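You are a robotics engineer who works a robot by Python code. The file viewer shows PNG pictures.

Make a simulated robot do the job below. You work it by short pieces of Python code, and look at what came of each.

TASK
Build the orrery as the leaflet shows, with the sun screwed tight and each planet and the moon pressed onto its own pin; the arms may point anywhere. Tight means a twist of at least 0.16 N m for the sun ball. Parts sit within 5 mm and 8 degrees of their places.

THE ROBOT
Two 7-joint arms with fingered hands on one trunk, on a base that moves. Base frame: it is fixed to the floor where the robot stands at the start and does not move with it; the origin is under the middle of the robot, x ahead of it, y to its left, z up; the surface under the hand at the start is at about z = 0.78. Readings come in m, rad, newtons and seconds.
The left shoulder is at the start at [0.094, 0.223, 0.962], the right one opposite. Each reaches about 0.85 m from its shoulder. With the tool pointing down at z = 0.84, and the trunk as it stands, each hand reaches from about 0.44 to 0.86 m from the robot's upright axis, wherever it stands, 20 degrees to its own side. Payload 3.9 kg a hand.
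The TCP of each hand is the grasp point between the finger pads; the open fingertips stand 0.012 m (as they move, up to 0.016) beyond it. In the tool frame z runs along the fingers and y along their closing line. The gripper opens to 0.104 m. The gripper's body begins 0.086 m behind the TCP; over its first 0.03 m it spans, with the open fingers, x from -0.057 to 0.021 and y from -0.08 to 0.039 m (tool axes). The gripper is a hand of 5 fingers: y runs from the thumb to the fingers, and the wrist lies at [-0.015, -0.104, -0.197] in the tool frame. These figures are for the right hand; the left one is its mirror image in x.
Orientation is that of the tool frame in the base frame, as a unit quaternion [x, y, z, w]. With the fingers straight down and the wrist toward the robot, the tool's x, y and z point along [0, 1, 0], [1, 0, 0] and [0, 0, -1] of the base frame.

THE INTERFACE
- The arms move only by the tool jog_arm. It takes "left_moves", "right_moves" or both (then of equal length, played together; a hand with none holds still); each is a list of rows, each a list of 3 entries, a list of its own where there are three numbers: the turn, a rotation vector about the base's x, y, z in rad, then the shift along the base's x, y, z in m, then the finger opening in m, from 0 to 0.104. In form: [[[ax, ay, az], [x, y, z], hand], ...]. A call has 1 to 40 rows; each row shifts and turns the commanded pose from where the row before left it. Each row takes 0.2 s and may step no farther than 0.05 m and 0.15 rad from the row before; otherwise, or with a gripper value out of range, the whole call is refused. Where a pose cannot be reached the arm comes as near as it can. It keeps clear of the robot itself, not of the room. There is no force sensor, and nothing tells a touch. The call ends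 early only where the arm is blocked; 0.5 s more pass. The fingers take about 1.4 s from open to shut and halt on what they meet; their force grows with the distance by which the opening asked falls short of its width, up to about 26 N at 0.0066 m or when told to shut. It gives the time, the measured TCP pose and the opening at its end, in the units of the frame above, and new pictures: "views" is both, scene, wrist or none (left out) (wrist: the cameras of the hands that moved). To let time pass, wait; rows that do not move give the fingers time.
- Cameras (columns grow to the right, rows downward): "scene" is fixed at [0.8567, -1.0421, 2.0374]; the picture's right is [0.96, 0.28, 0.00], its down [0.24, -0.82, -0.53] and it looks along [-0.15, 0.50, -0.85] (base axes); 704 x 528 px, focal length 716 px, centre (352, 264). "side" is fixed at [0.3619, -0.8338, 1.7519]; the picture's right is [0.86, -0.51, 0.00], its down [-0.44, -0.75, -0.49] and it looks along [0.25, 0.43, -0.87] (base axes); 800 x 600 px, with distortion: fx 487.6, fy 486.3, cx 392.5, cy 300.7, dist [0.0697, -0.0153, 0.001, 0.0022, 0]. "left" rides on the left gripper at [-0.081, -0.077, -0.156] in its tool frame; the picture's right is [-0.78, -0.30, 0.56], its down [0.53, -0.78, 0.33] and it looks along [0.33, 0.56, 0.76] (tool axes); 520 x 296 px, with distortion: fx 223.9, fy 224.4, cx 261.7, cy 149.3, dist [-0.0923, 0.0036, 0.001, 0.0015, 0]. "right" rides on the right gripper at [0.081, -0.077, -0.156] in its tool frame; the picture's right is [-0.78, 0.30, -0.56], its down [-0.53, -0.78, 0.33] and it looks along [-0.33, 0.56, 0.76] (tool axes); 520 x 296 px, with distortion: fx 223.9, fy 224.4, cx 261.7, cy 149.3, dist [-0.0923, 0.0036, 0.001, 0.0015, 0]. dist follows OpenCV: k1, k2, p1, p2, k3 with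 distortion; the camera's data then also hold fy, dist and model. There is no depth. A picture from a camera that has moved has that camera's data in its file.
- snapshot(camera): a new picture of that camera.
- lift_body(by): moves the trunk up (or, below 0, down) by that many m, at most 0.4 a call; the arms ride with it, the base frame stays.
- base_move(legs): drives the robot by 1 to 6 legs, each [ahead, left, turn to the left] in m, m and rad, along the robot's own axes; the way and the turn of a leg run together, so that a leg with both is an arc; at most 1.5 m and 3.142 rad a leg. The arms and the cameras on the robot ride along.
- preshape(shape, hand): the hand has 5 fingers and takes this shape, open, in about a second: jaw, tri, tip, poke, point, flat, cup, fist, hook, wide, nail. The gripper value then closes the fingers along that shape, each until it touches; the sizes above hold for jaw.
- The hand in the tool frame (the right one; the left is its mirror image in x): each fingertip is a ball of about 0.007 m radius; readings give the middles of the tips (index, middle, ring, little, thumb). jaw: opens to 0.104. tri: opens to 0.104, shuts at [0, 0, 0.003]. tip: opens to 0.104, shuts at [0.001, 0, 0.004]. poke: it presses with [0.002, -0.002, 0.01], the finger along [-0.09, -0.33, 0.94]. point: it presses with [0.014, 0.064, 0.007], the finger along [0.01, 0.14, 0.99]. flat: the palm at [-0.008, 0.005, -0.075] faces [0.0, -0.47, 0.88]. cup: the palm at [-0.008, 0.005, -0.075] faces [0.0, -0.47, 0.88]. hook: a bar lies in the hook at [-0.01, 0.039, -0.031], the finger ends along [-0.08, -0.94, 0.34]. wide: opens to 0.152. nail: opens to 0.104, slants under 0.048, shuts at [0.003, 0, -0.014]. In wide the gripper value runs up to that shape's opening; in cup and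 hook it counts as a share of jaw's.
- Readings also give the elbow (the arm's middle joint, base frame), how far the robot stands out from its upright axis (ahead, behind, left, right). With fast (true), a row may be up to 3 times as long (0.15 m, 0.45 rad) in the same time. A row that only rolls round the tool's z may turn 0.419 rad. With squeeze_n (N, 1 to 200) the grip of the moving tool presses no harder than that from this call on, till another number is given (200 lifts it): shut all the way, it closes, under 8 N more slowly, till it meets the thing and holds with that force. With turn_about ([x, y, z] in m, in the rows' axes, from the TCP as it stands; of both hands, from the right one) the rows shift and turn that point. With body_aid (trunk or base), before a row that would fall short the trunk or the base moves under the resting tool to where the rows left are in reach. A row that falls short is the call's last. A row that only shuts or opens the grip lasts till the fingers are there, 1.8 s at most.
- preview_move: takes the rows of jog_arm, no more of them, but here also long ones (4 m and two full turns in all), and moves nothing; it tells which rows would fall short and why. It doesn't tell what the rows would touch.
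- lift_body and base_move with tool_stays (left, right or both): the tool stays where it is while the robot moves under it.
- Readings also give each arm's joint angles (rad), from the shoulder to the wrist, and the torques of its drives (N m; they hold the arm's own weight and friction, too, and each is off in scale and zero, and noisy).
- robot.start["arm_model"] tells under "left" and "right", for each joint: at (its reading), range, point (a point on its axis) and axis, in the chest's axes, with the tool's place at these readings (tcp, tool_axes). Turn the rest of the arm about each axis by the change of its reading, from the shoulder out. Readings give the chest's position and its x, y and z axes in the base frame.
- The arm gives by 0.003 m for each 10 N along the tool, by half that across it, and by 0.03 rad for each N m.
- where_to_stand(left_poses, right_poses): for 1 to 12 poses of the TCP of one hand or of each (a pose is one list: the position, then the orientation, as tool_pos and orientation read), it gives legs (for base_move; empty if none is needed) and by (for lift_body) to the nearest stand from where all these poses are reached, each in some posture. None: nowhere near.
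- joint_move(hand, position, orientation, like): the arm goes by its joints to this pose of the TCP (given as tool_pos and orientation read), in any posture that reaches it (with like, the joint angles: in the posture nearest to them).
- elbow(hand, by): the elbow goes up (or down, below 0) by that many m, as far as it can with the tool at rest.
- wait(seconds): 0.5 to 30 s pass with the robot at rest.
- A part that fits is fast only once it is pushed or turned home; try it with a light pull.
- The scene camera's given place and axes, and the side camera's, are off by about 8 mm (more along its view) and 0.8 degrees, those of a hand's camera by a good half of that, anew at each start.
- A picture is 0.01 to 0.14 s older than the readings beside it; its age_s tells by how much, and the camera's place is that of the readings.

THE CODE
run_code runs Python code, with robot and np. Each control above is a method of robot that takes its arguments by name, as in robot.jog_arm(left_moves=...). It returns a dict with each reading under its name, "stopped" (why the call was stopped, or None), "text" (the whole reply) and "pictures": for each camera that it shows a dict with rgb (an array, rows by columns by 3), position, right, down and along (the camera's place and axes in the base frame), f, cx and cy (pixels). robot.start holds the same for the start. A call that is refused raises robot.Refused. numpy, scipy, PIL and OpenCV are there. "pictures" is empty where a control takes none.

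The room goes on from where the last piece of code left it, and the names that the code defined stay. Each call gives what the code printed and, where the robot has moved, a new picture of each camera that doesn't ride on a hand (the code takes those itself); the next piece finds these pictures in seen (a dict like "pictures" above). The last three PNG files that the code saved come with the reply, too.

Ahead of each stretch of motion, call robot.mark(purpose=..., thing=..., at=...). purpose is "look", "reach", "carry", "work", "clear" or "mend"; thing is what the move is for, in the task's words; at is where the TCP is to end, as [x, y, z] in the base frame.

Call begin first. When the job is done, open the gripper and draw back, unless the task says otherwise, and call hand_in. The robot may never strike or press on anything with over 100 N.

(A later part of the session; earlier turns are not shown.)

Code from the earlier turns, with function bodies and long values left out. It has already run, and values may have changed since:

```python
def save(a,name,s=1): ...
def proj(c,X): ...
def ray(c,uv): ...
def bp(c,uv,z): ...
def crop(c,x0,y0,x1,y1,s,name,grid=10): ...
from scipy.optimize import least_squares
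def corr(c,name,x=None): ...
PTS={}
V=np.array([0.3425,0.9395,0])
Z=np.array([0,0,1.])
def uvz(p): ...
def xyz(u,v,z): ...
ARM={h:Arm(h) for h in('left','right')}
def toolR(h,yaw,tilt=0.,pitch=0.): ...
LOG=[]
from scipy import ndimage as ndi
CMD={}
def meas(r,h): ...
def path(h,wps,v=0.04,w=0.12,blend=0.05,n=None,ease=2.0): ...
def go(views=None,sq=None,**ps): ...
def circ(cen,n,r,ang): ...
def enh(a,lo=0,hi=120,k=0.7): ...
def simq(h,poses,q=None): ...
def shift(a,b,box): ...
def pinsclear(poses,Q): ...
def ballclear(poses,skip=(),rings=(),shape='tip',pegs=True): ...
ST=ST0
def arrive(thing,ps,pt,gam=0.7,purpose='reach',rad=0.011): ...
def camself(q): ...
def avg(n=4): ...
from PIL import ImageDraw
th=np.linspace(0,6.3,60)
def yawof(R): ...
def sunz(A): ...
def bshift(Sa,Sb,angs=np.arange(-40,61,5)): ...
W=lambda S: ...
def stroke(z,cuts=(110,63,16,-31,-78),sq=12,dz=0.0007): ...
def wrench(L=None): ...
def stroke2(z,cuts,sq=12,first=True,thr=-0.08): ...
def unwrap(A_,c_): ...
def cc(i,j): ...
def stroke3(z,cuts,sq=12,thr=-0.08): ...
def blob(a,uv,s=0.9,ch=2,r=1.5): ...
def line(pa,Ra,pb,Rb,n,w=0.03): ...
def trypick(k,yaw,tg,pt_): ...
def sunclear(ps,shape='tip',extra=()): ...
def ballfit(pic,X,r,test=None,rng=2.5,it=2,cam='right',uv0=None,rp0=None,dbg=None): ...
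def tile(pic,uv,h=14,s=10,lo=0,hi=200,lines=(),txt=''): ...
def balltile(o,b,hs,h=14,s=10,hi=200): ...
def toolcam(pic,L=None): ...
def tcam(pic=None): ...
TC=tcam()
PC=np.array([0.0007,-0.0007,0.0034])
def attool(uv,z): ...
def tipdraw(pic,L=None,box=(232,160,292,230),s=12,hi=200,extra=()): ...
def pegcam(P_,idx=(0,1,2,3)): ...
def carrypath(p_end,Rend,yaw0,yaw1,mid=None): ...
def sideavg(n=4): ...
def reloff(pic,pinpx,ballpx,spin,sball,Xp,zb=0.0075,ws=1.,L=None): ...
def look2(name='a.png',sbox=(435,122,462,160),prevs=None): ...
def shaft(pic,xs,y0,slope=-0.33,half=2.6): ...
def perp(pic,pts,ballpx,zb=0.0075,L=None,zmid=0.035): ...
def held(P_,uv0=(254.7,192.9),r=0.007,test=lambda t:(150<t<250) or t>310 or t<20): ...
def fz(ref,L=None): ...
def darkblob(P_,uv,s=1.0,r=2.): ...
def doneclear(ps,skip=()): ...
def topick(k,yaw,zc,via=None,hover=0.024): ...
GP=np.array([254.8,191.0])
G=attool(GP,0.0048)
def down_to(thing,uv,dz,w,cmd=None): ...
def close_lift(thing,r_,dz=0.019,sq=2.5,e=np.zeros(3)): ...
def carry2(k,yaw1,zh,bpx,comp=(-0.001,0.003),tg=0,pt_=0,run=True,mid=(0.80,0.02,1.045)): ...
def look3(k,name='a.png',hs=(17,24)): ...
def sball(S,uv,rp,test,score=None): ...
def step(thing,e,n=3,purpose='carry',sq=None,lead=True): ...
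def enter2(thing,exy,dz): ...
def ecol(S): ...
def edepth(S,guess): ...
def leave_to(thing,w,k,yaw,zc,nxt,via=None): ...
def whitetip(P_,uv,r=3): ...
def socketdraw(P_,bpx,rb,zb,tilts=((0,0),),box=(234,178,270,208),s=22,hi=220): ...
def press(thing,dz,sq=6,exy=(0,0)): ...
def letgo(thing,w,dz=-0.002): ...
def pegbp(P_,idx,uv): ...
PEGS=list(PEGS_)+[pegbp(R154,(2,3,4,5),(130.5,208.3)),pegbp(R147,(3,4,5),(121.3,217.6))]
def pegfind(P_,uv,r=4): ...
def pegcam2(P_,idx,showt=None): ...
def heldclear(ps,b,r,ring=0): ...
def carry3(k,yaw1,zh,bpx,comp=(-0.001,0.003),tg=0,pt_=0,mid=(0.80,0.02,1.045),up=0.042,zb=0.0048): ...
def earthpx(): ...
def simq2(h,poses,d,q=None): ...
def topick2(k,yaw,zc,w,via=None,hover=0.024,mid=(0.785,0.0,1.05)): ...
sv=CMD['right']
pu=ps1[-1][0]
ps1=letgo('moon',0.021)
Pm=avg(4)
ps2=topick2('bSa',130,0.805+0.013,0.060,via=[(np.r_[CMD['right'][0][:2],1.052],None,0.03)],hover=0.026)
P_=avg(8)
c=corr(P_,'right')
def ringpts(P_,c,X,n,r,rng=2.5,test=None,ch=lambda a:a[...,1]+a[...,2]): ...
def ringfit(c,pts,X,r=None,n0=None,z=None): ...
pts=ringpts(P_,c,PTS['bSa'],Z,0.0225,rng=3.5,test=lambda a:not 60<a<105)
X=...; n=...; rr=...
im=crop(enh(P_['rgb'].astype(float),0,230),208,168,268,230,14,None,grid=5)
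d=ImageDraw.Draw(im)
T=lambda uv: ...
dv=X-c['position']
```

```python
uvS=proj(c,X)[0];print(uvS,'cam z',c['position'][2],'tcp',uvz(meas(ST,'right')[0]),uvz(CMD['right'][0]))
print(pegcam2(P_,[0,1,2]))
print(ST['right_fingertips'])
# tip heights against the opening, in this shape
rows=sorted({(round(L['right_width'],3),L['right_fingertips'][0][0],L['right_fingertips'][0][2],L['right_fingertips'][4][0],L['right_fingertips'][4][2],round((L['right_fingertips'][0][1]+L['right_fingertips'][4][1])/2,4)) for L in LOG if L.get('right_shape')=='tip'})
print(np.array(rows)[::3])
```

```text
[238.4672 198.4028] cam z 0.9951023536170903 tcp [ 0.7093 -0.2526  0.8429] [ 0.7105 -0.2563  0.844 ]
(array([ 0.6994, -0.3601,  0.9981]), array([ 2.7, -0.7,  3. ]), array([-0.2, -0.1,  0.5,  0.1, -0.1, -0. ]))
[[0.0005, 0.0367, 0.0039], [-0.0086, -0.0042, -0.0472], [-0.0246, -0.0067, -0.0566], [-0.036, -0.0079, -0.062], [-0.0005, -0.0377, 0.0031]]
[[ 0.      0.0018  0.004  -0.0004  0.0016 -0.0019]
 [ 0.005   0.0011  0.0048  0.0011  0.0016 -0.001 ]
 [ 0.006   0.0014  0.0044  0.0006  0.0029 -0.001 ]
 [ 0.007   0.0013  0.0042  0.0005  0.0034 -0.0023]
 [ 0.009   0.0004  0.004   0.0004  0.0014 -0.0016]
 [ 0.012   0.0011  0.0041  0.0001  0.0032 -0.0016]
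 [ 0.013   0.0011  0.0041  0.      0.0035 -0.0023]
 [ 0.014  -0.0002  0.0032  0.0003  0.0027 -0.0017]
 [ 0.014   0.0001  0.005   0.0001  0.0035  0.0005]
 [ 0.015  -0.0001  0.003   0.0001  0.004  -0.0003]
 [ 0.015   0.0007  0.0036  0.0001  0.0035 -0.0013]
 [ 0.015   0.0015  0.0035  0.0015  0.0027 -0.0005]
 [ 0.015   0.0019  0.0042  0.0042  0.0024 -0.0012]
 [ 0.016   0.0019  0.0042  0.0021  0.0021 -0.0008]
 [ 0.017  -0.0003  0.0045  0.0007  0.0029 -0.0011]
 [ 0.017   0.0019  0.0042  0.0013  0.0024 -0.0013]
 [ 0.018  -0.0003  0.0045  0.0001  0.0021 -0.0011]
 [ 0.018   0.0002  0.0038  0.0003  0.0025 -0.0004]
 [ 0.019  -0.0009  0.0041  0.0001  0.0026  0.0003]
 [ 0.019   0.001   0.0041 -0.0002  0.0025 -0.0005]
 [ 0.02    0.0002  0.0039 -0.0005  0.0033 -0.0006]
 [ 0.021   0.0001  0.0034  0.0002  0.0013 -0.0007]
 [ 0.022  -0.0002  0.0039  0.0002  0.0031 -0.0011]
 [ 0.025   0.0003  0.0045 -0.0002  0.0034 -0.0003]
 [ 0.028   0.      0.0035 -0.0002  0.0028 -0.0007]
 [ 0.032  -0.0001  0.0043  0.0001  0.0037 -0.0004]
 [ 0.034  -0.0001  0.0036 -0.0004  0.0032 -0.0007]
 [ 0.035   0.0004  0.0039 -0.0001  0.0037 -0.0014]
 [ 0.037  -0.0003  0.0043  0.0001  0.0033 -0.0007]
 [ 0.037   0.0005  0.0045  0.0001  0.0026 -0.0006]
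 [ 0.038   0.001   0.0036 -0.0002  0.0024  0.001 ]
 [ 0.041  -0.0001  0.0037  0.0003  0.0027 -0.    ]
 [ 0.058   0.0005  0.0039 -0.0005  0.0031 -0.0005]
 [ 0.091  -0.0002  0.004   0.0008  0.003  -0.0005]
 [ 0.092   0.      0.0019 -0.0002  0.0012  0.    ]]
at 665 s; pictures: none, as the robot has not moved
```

```python
print(np.array([uvz(x) for x in PEGS]).round(4));print({k:uvz(PTS[k]).round(4) for k in ('bSa','bMe','bMa','bVe','bJu','bEa','bMo')})
zp=PEGS[0][2]
XS=[PEGS[0],PEGS[1],PEGS[2],np.r_[PTS['bMe'][:2],zp],np.r_[PTS['bVe'][:2],zp]]
uvs=[pegfind(P_,proj(c,x)[0]) for x in XS]
oM=ballfit(P_,PTS['bMa'],0.0078,rng=3.5);XS+=[PTS['bMa'],PTS['bSa']];uvs+=[oM['uv'],uvS]
print([ (u_-proj(c,x)[0]).round(1) for u_,x in zip(uvs,XS)], oM['al'],np.linalg.norm(PTS['bMa']-c['position'])*np.sin(oM['al']))
def f(x):
    c2=dict(c);c2['position']=c['position']+x;return np.concatenate([proj(c2,X_)[0]-uv for X_,uv in zip(XS,uvs)])
s_=least_squares(f,np.zeros(3),x_scale=1e-3,loss='soft_l1',f_scale=.3);print(uvz(s_.x)*1000,s_.fun.round(1))
```

```text
[[ 0.6546 -0.294   0.797 ]
 [ 0.6546 -0.344   0.797 ]
 [ 0.6546 -0.3944  0.797 ]
 [ 0.6546 -0.444   0.797 ]
 [ 0.6546 -0.4938  0.797 ]
 [ 0.6546 -0.5436  0.797 ]
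 [ 0.7104 -0.4862  0.797 ]
 [ 0.7096 -0.5835  0.797 ]]
{'bSa': array([ 0.7094, -0.2553,  0.8115]), 'bMe': array([ 0.7096, -0.3062,  0.8035]), 'bMa': array([ 0.7096, -0.351 ,  0.8043]), 'bVe': array([ 0.7098, -0.3968,  0.806 ]), 'bJu': array([ 0.7097, -0.4416,  0.812 ]), 'bEa': array([ 0.7095, -0.487 ,  0.8061]), 'bMo': array([ 0.7095, -0.5312,  0.8025])}
[array([-0.9, -1.9]), array([-0.7, -2.7]), array([ 1.1, -3.3]), array([-1. , -1.5]), array([ 0.6, -3.1]), array([-1. , -1.7]), array([-0.6, -1.6])] 0.04031315228793672 0.007714571280027957
[ 1.8419 -0.3132  1.0177] [ 0.3  0.3  0.3  0.7 -1.   0.9  0.2 -0.6 -1.  -0.   0.4 -1.  -0.5 -0.2]
at 665 s; pictures: none, as the robot has not moved
```

```python
P_=down_to('Saturn',uvS,0.0281,0.054,cmd=0.0288);c=corr(P_,'right')
pts=ringpts(P_,c,bp(c,np.array(GP),0.8115),Z,0.0221,rng=3.5,test=lambda a:(130<a<250) or a>315 or a<10)
X,rr,n,e=ringfit(c,pts,bp(c,np.array(GP),0.8115),r=0.0221,n0=Z);p,R=meas(ST,'right');print('ring',uvz(X),e,'px',proj(c,X),'tool',(X-c['position'])@R+TC['position'])
print(pegcam2(P_,[0,1,2]))
save(tipdraw(P_,LOG[-1],box=(215,145,300,240),s=10,hi=230,extra=[(proj(c,circ(X,Z,0.0221,th)),(0,255,0)),(proj(TC,circ(G,Z,0.0221,th)),(0,0,255))]),'a.png')
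```

```text
[  1.1332  -1.0298 -28.8   ]
right meas-cmd uvz [-0.4104  1.7925 -1.5   ] mm [-0.0027  0.0007 -0.0067]
clock 666.3 stopped None
right uvz [ 0.7112 -0.2555  0.8137] w 0.0536 q [ 0.99  1.2  -1.66  1.44  2.2  -1.02 -1.93] el [ 0.6036 -0.4806  1.1964] clr 0.079
["right joints allow a turn about the tool's z of: [0.873, -2.094]"]
[-0.0005, 0.034, 0.0039] [0.0003, -0.0349, 0.0026] cam z 0.9655
ring [ 0.7081 -0.2501  0.8036] 0.18018542627156256 px [[255.1307 188.8646]] tool [-0.0015  0.0044  0.0089]
(array([ 0.7015, -0.3631,  0.968 ]), array([ 1.8, -1.9,  2.5]), array([-0.1,  0. ,  0.2, -0. , -0.1, -0. ]))
at 666 s; pictures: scene, side, a.png
```

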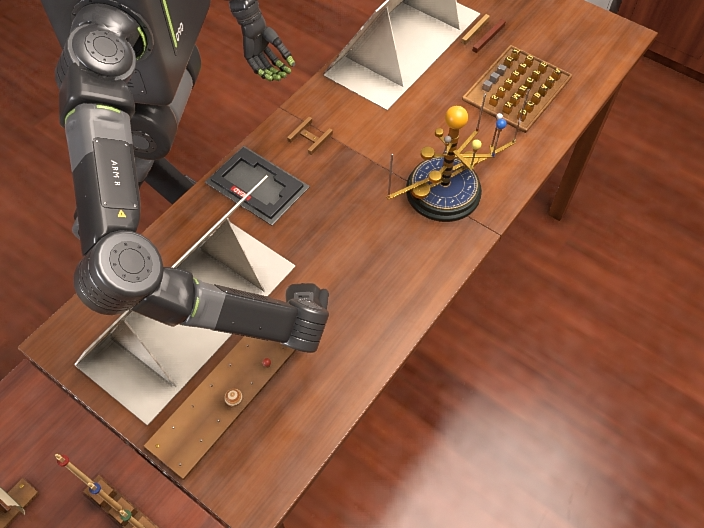

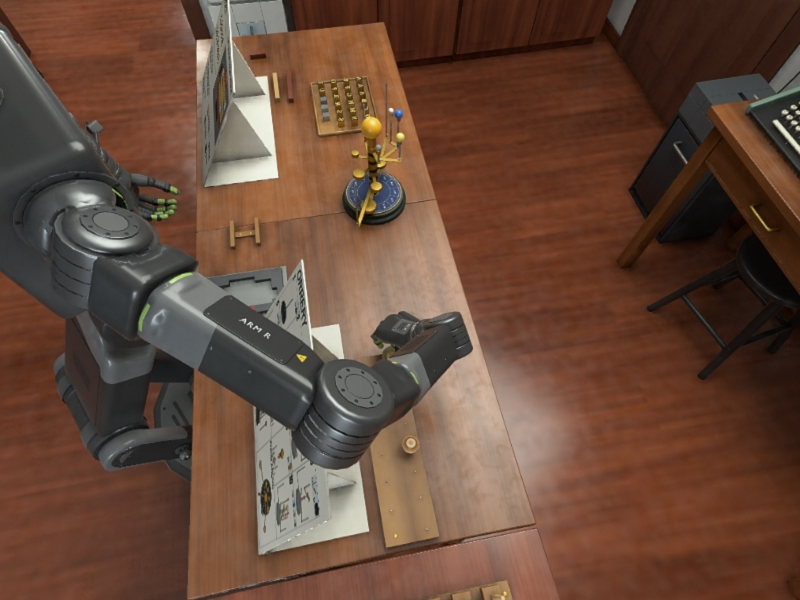

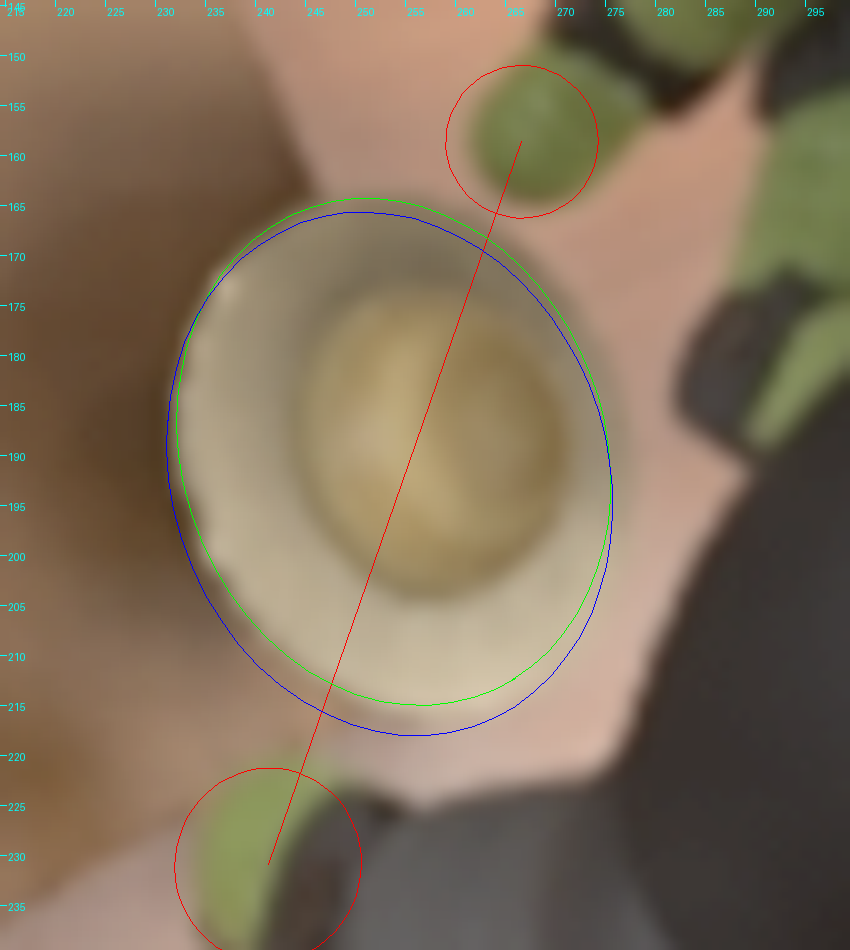

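```python
chS=lambda a:200*(a[...,1]+.2*a[...,2]+3)/(a[...,0]+3)
def ringtool(P_,uv0,test=lambda a:True,tilt=False,z=None,rng=3.,show=True,X0=None):
    X=attool(np.array(uv0),0.0048) if X0 is None else X0;n=np.array([0,0,1.])
    for it in range(2):
        pts=ringpts(P_,TC,X,n,0.0221,rng=rng if it==0 else 1.6,test=test,ch=chS)
        X,rr,n,e=ringfit(TC,pts,X,r=0.0221,n0=None if tilt else np.array([0,0,1.]),z=z)
    print('ring in tool mm',(X*1000).round(1),'tilt',np.degrees(n[:2]).round(1),'res',round(e,2),'px',proj(TC,X)[0].round(1),len(pts))
    if show: save(tipdraw(P_,LOG[-1],box=(215,145,300,240),s=10,hi=230,extra=[(proj(TC,circ(X,n,0.0221,th)),(0,255,0)),(proj(TC,circ(G,Z,0.0221,th)),(0,0,255))]+[(np.array([q_-[.15,0],q_+[.15,0]]),(255,255,255)) for q_ in pts]),'a.png')
    return X,n
X1,_=ringtool(P_,(256,189),z=0.004,show=False);X2,_=ringtool(P_,(256,189),tilt=True,show=False);X3,_=ringtool(P_,(256,189))
```

```text
ring in tool mm [1.  0.3 1.6] tilt [0. 0.] res 0.4 px [255.6 189.5] 69
ring in tool mm [0.8 0.7 1.9] tilt [-3.  -3.3] res 0.17 px [255.8 189.2] 72
ring in tool mm [1.1 0.2 1.4] tilt [0. 0.] res 0.38 px [255.6 189.5] 69
at 666 s; pictures: a.png
```

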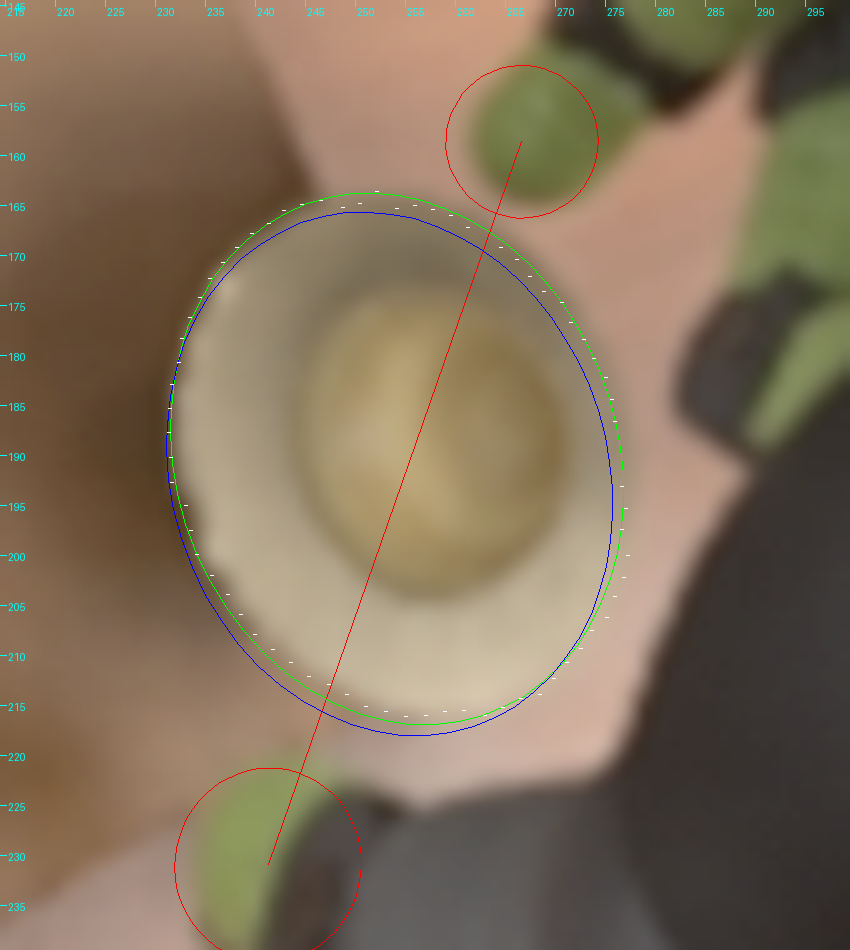

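```python
p0,Rc,w=CMD['right'];robot.mark(purpose='reach',thing='Saturn',at=p0.tolist());Ls0=LOG[-1]
r=go(right=[(p0,Rc,0.0)],sq=3);Pa=avg(6);print(ST['right_fingertips'][0],ST['right_fingertips'][4],fz(Ls0))
Xa,na=ringtool(Pa,(255.7,189.4),test=lambda a:not(85<a<135 or 265<a<315),tilt=True)
```

```text
right meas-cmd uvz [-0.1109  1.2631 -1.3   ] mm [-0.0045 -0.0003 -0.0067]
clock 667.7 stopped None
right uvz [ 0.7115 -0.2561  0.8139] w 0.0399 q [ 0.99  1.2  -1.66  1.44  2.2  -1.02 -1.93] el [ 0.6036 -0.4806  1.1964] clr 0.080
["right joints allow a turn about the tool's z of: [0.873, -2.094]"]
[0.0002, 0.025, 0.0034] [0.0006, -0.0277, 0.0034] [ 0.7 -0.5 -0.2]
ring in tool mm [ 1.6 -0.8  0.8] tilt [-3.6  5.9] res 0.16 px [255.1 190.1] 52
at 668 s; pictures: scene, side, a.png
```

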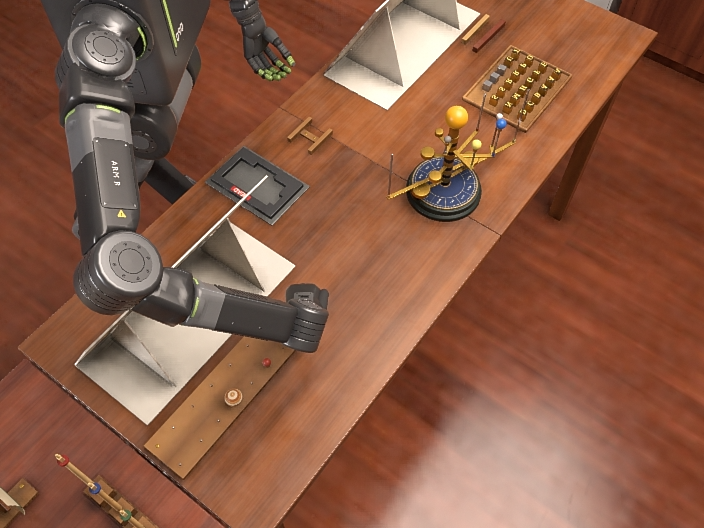

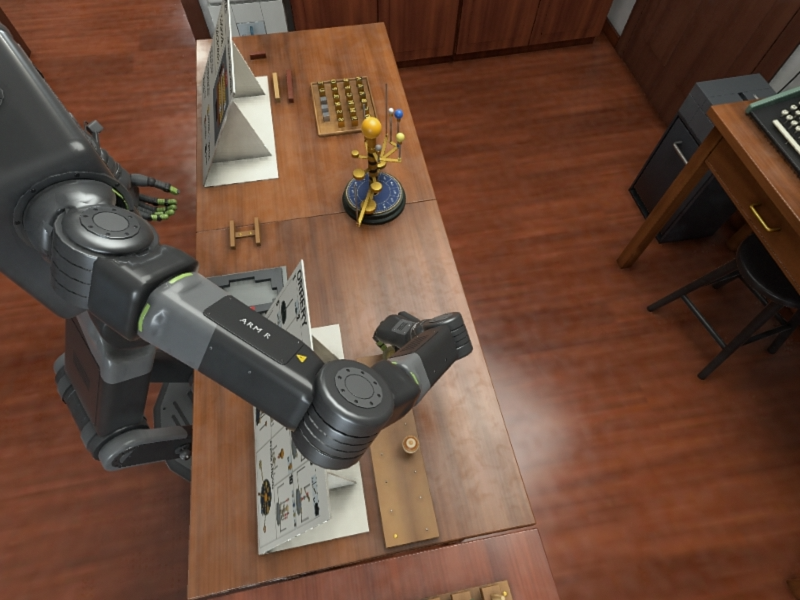

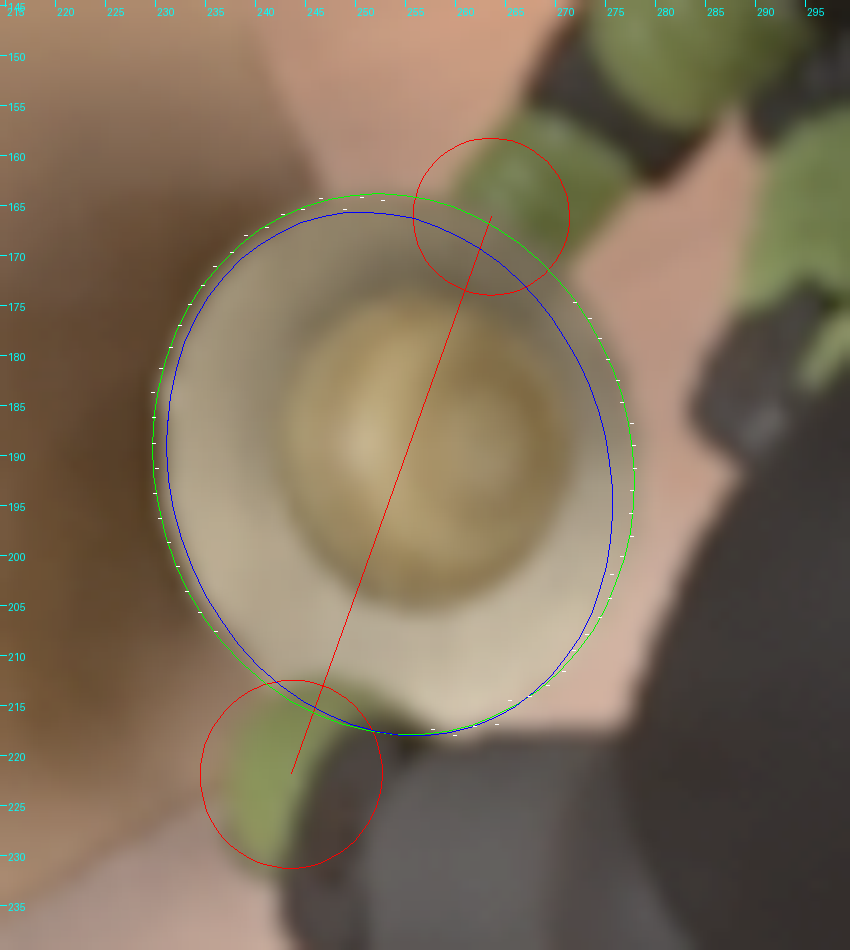

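```python
Pb=avg(10);Sd=sideavg(16)
cr=lambda P:np.array(crop(enh(P['rgb'].astype(float),20,210,1.0),222,148,292,236,10,None,grid=5))
save(np.hstack([cr(P_),cr(Pb)]),'a.png');save(np.array(crop(enh(Sd,0,200),368,328,404,364,22,None,grid=5)),'b.png')
X,n=ringtool(P_,(255.7,189.4),test=lambda a:not(85<a<135 or 265<a<315),tilt=True,show=False)
X,n=ringtool(Pb,(255.7,189.4),test=lambda a:not(85<a<135 or 265<a<315),tilt=True,show=False)
```

```text
ring in tool mm [0.9 0.5 1.6] tilt [-2.4 -2.8] res 0.18 px [255.7 189.3] 54
ring in tool mm [ 1.7 -0.9  0.6] tilt [-3.8  4.9] res 0.14 px [255.1 190.1] 52
at 668 s; pictures: a.png, b.png
```

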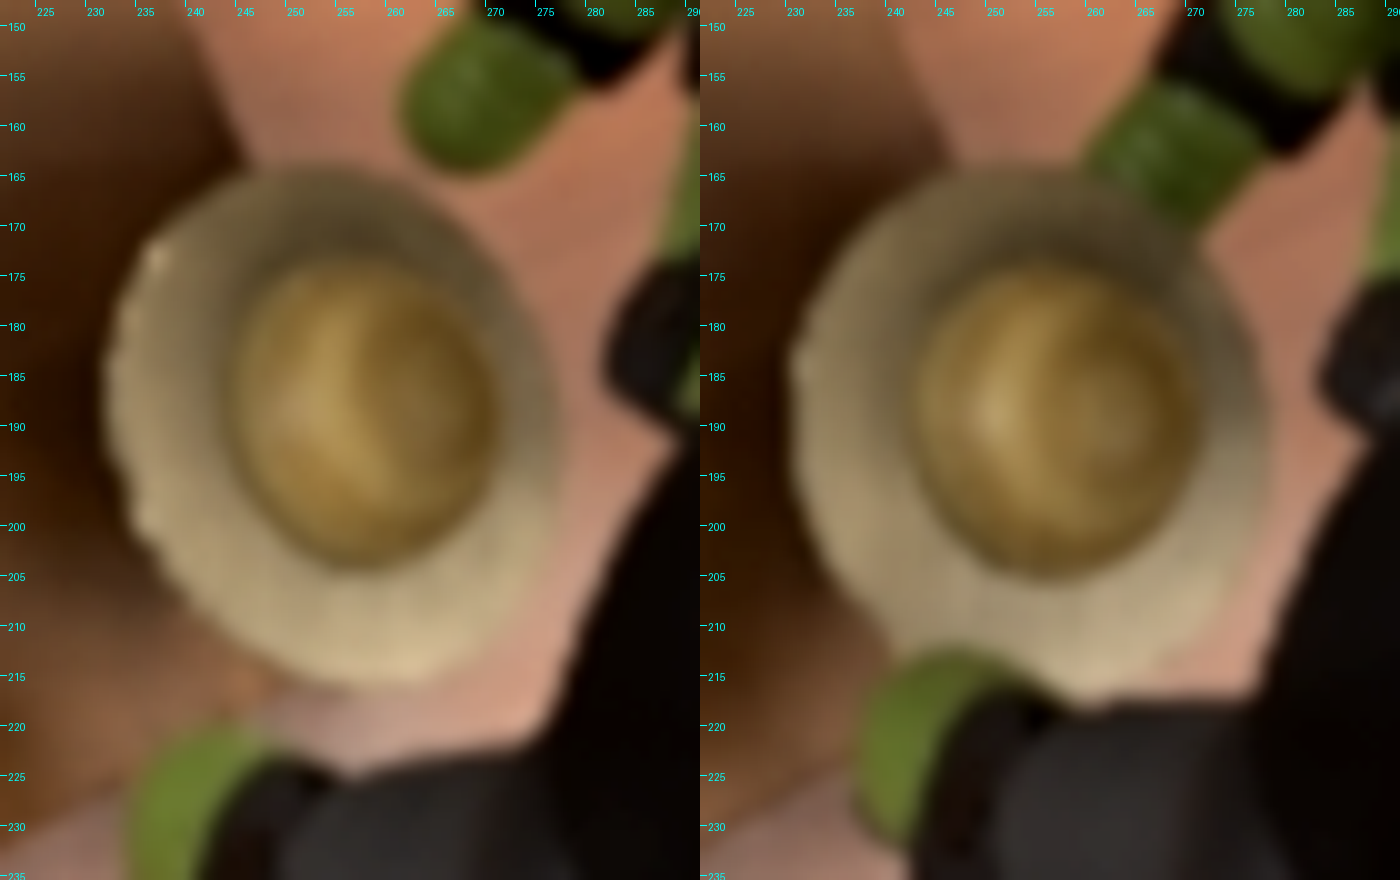

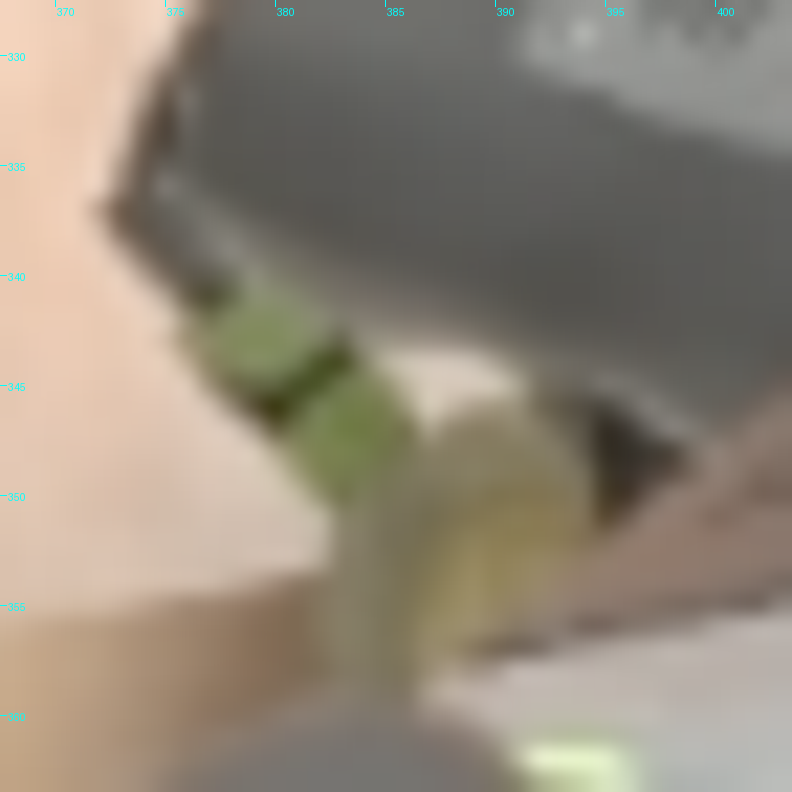

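```python
p0,Rc,w=CMD['right'];p1=p0+Rc@np.array([0.0003,0.0013,0])+[0,0,0.0022]
robot.mark(purpose='mend',thing='Saturn',at=p1.tolist())
r=go(right=[(p0,Rc,0.051),(p1,Rc,0.051)],sq=3);P2=avg(10);print(ST['right_fingertips'][0],ST['right_fingertips'][4],corr(P2,'right')['position'][2],pegcam2(P2,[0,1,2]))
X,n=ringtool(P2,(255.7,189.4),test=lambda a:not(85<a<135 or 265<a<315),tilt=True);print(attool(proj(TC,X)[0],0.0048)*1000)
```

```text
right meas-cmd uvz [-0.1836  2.7061 -0.5   ] mm [-0.0045 -0.0003 -0.0067]
clock 669.4 stopped None
right uvz [ 0.7104 -0.2538  0.8169] w 0.0508 q [ 1.    1.21 -1.66  1.44  2.2  -1.02 -1.92] el [ 0.6062 -0.4811  1.1988] clr 0.080
["right joints allow a turn about the tool's z of: [0.873, -2.094]"]
[0.0004, 0.0321, 0.0037] [-0.0004, -0.0336, 0.0031] 0.969107292876934 (array([ 0.7008, -0.3624,  0.9702]), array([ 1.1, -1.5,  1.1]), array([-0.5, -1.3,  1.3,  0.1, -0.1,  0.1]))
ring in tool mm [0.6 1.1 5.6] tilt [-4.1 -1.1] res 0.14 px [253.7 189.8] 52
[1.0065 0.7505 4.8   ]
at 669 s; pictures: scene, side, a.png
```

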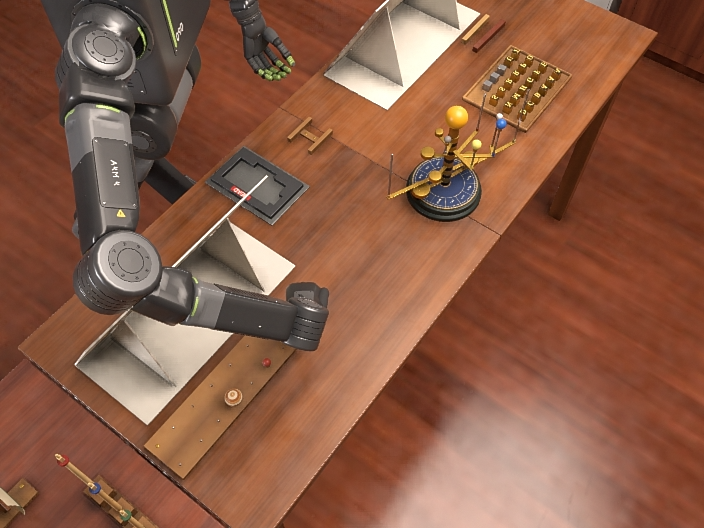

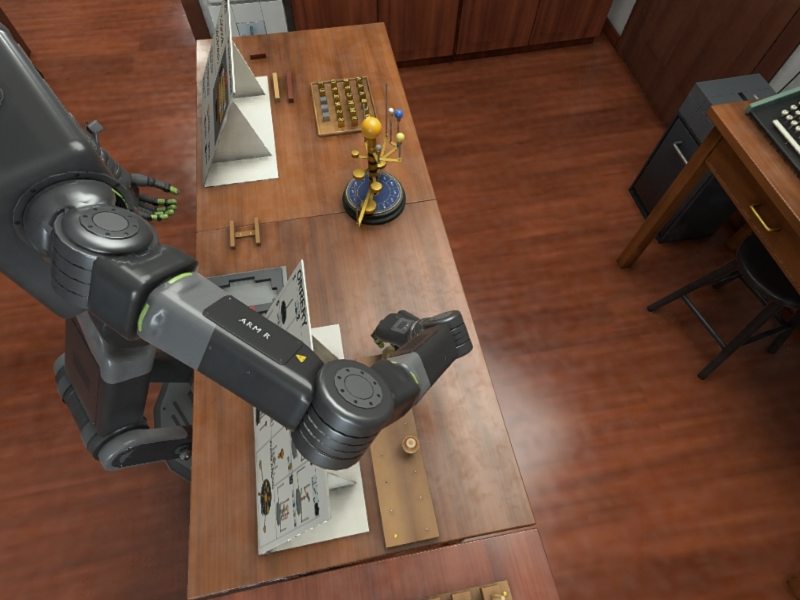

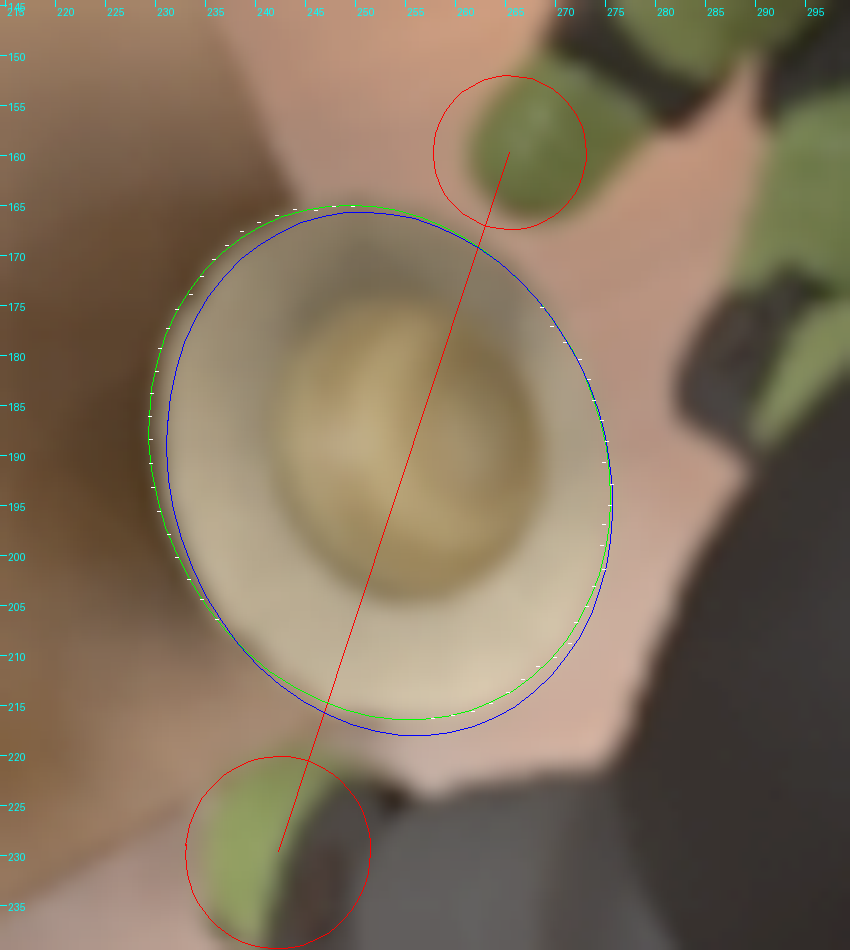

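```python
p0,Rc,w=CMD['right'];p1=p0+Rc@np.array([0.0006,0.0014,0])+[0,0,-0.0006]
robot.mark(purpose='reach',thing='Saturn',at=p1.tolist())
r=go(right=[(p1,Rc,0.051)],sq=3);P3=avg(10);print(ST['right_fingertips'][0],ST['right_fingertips'][4],corr(P3,'right')['position'][2],pegcam2(P3,[0,1,2]))
X,n=ringtool(P3,(255.7,189.4),test=lambda a:not(85<a<135 or 265<a<315),tilt=True);print(attool(proj(TC,X)[0],0.0048)*1000)
```

```text
right meas-cmd uvz [ 0.9195  2.1387 -0.8   ] mm [-0.0045 -0.0003 -0.0067]
clock 669.9 stopped None
right uvz [ 0.7101 -0.2537  0.816 ] w 0.0508 q [ 0.99  1.21 -1.66  1.45  2.2  -1.01 -1.92] el [ 0.6062 -0.4811  1.1988] clr 0.080
["right joints allow a turn about the tool's z of: [0.873, -2.094]"]
[0.0004, 0.0321, 0.0037] [-0.0004, -0.0336, 0.0031] 0.9684145382976613 (array([ 0.7002, -0.3624,  0.9718]), array([ 1.2, -0.7,  3.4]), array([-0.1,  0.3,  0.3, -0.1, -0.1, -0.1]))
ring in tool mm [ 1.  -0.8  3.1] tilt [-1.1  0.8] res 0.09 px [254.2 190.9] 52
[0.1754 0.064  4.8   ]
at 670 s; pictures: scene, side, a.png
```

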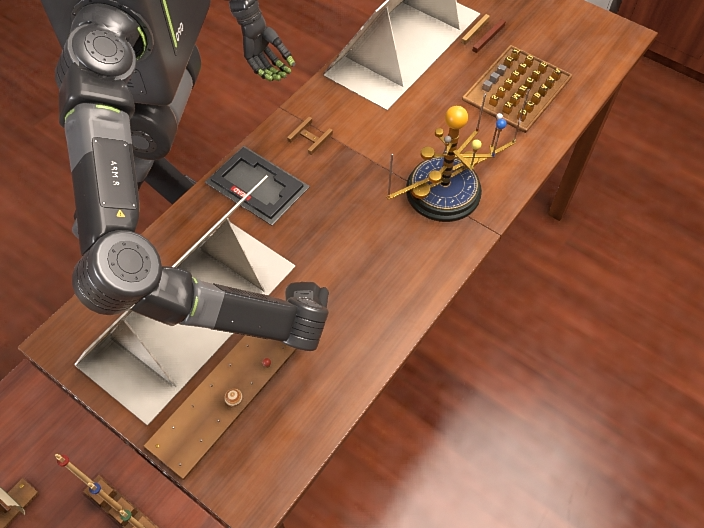

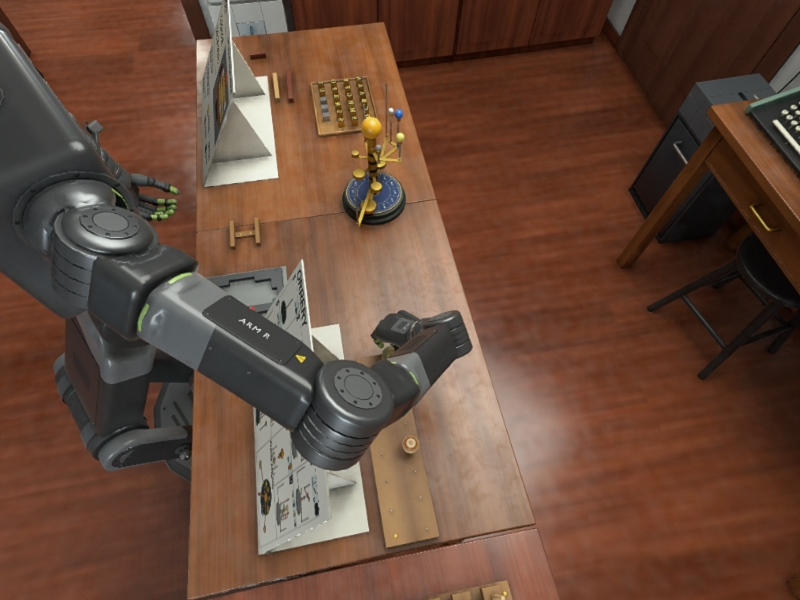

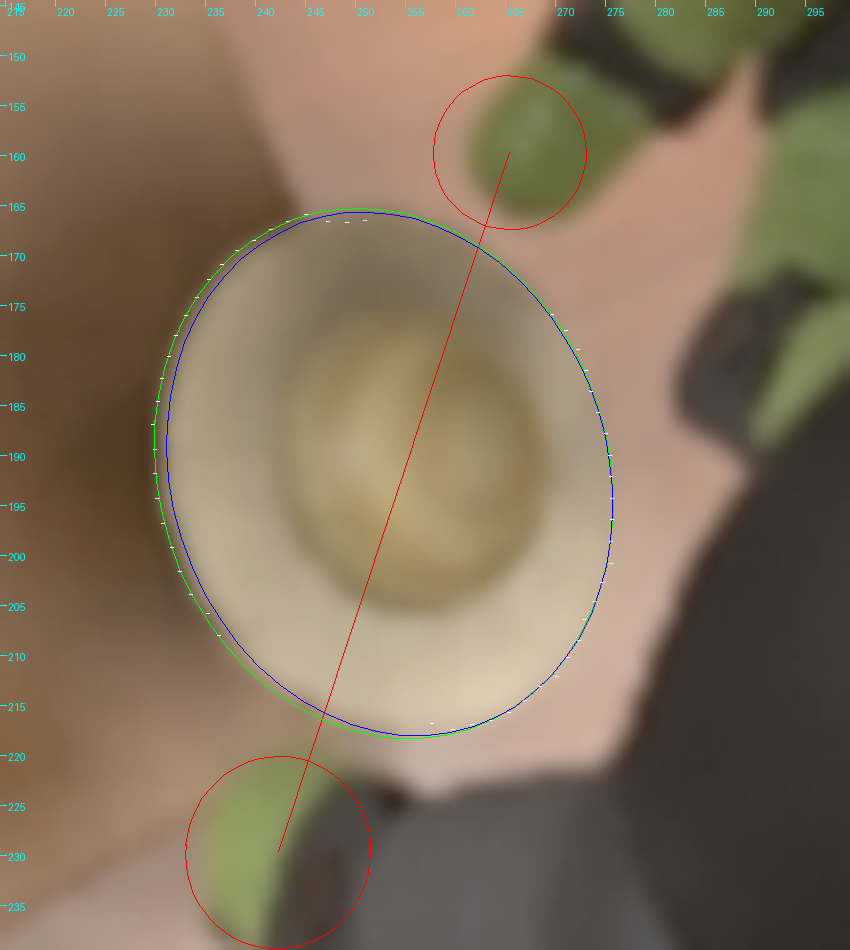

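```python
p0,Rc,w=CMD['right'];robot.mark(purpose='reach',thing='Saturn',at=p0.tolist());Ls0=LOG[-1]
r=go(right=[(p0,Rc,0.0)],sq=3);Pa=avg(10);print(ST['right_fingertips'][0],ST['right_fingertips'][4],fz(Ls0))
TS=lambda a:not(85<a<135 or 265<a<315)
Xa,na=ringtool(Pa,(254.5,190.7),test=TS,tilt=True);save(np.hstack([cr(P3),cr(Pa)]),'b.png')
```

```text
right meas-cmd uvz [ 0.6973  2.1641 -0.6   ] mm [-0.0045 -0.0003 -0.0067]
clock 671.3 stopped None
right uvz [ 0.7099 -0.2537  0.8162] w 0.0397 q [ 1.    1.21 -1.66  1.45  2.2  -1.02 -1.92] el [ 0.6062 -0.4811  1.1988] clr 0.080
["right joints allow a turn about the tool's z of: [0.873, -2.094]"]
[-0.0004, 0.0257, 0.004] [0.0004, -0.0272, 0.0029] [ 0.1  0.  -0.4]
ring in tool mm [-0.2  0.3  5.6] tilt [-4.5 -0.4] res 0.15 px [254.2 191.1] 52
at 671 s; pictures: scene, side, a.png, b.png
```

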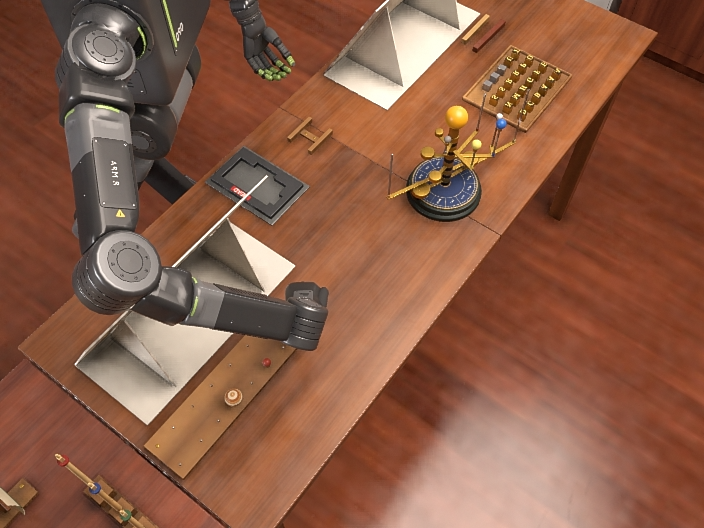

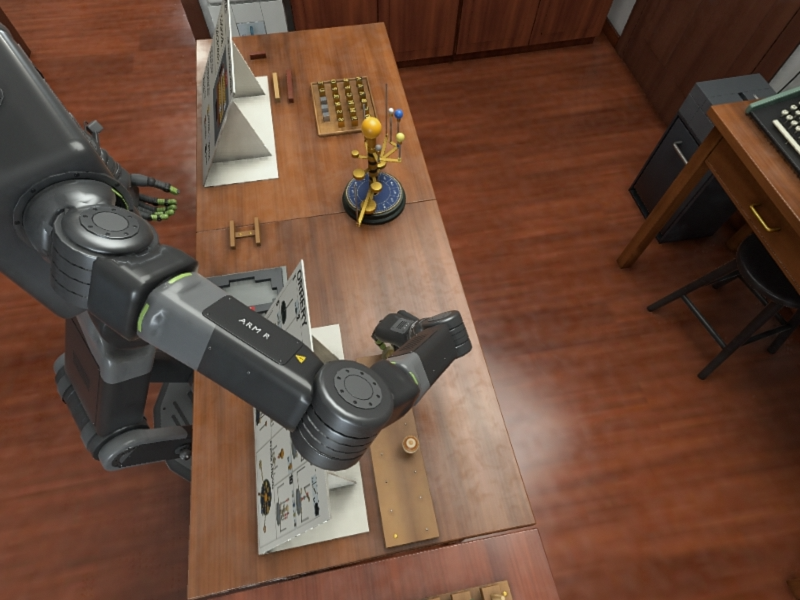

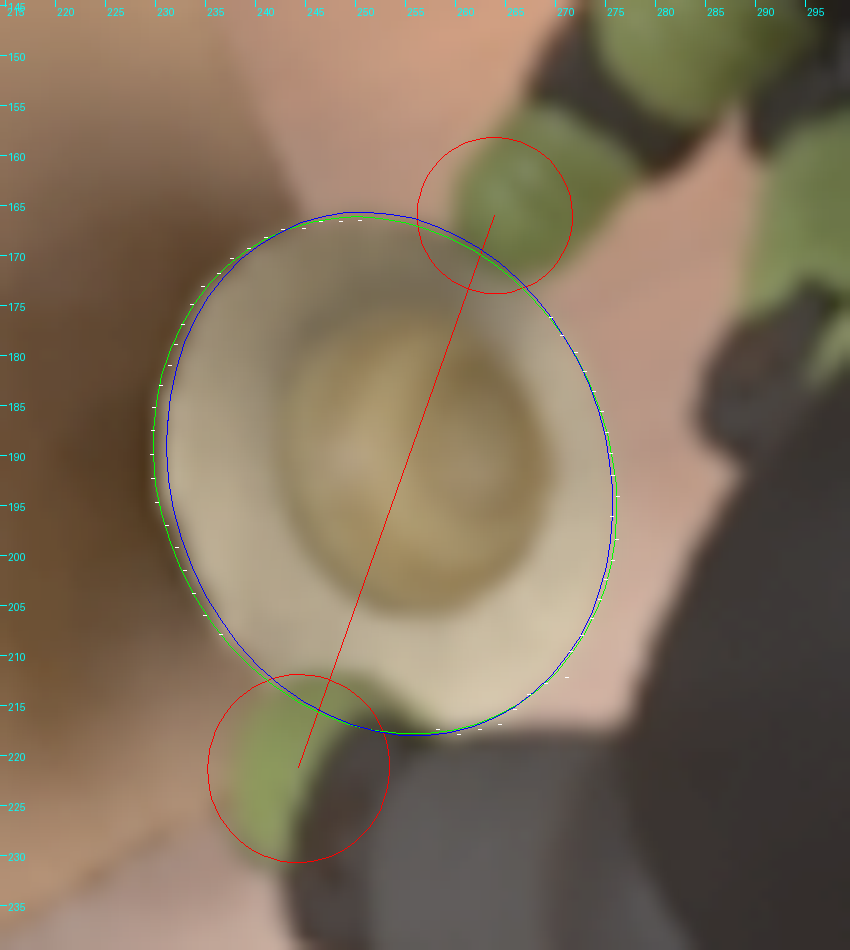

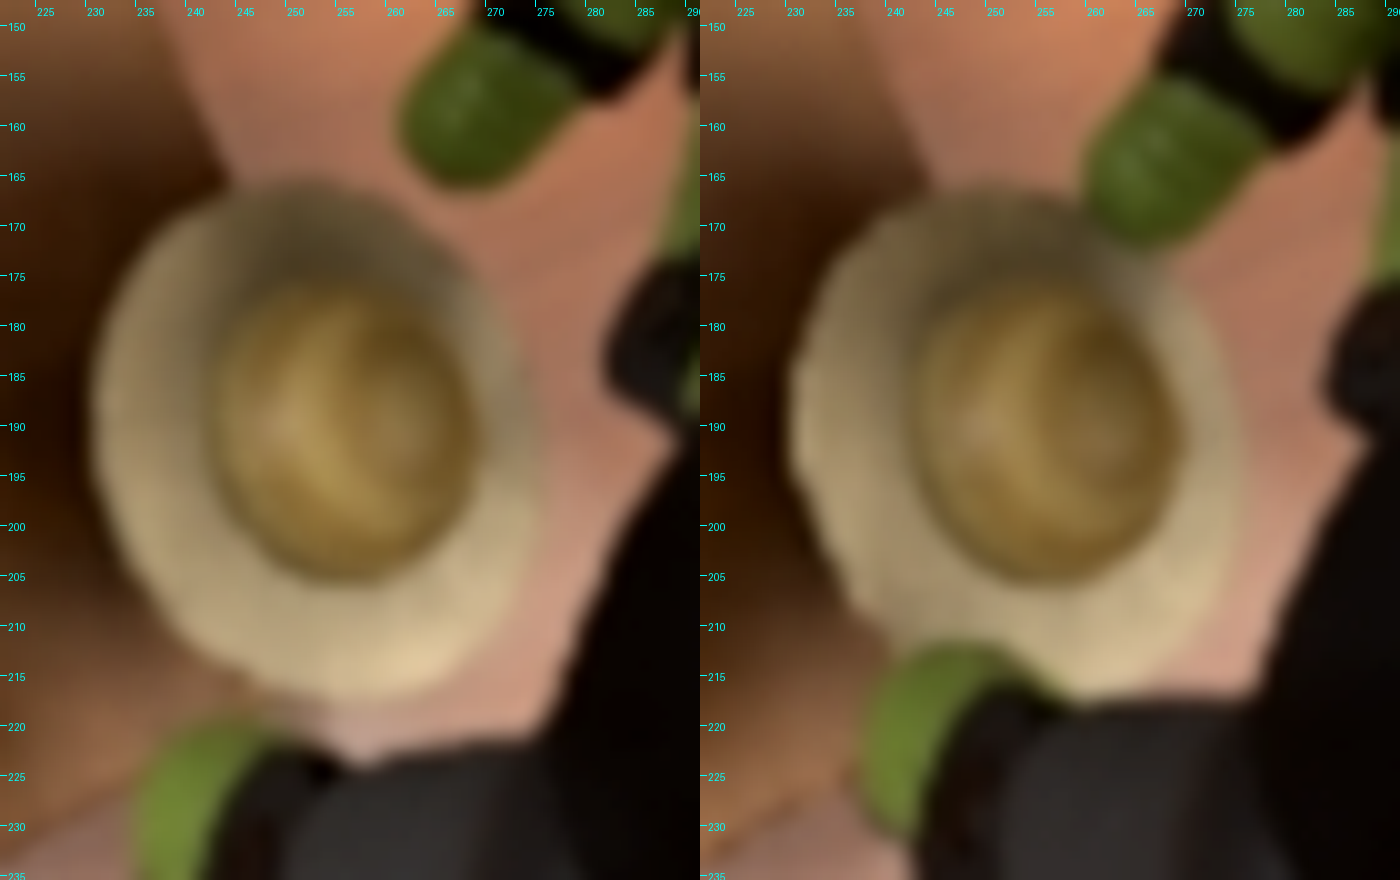

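```python
p0,Rc,w=CMD['right'];robot.mark(purpose='carry',thing='Saturn',at=(p0+[0,0,.005]).tolist())
r=go(right=[(p0+[0,0,dz],Rc,0.0) for dz in (.001,.0022,.0036,.005)]);Pb=avg(10);print(ST['right_fingertips'][0],ST['right_fingertips'][4],fz(Ls0))
Xb,nb=ringtool(Pb,(254.5,190.7),test=TS,tilt=True,show=False);save(np.hstack([cr(Pa),cr(Pb)]),'b.png')
print(shift(Pa,Pb,(240,172,272,208)))
```

```text
right meas-cmd uvz [ 0.7149  1.5319 -0.8   ] mm [-0.0017 -0.001  -0.0067]
clock 672.6 stopped None
right uvz [ 0.7099 -0.2543  0.821 ] w 0.0304 q [ 1.    1.22 -1.66  1.46  2.19 -1.02 -1.91] el [ 0.6068 -0.4839  1.1996] clr 0.082
["right joints allow a turn about the tool's z of: [0.873, -2.094]"]
[-0.0003, 0.0221, 0.0041] [0.0002, -0.0233, 0.0028] [ 0.1  0.2 -1.2]
ring in tool mm [-4.1  1.7 11.9] tilt [ 0.8 -2.4] res 0.31 px [254.3 193.2] 41
[-1.5938  3.0471]
at 673 s; pictures: scene, side, b.png
```

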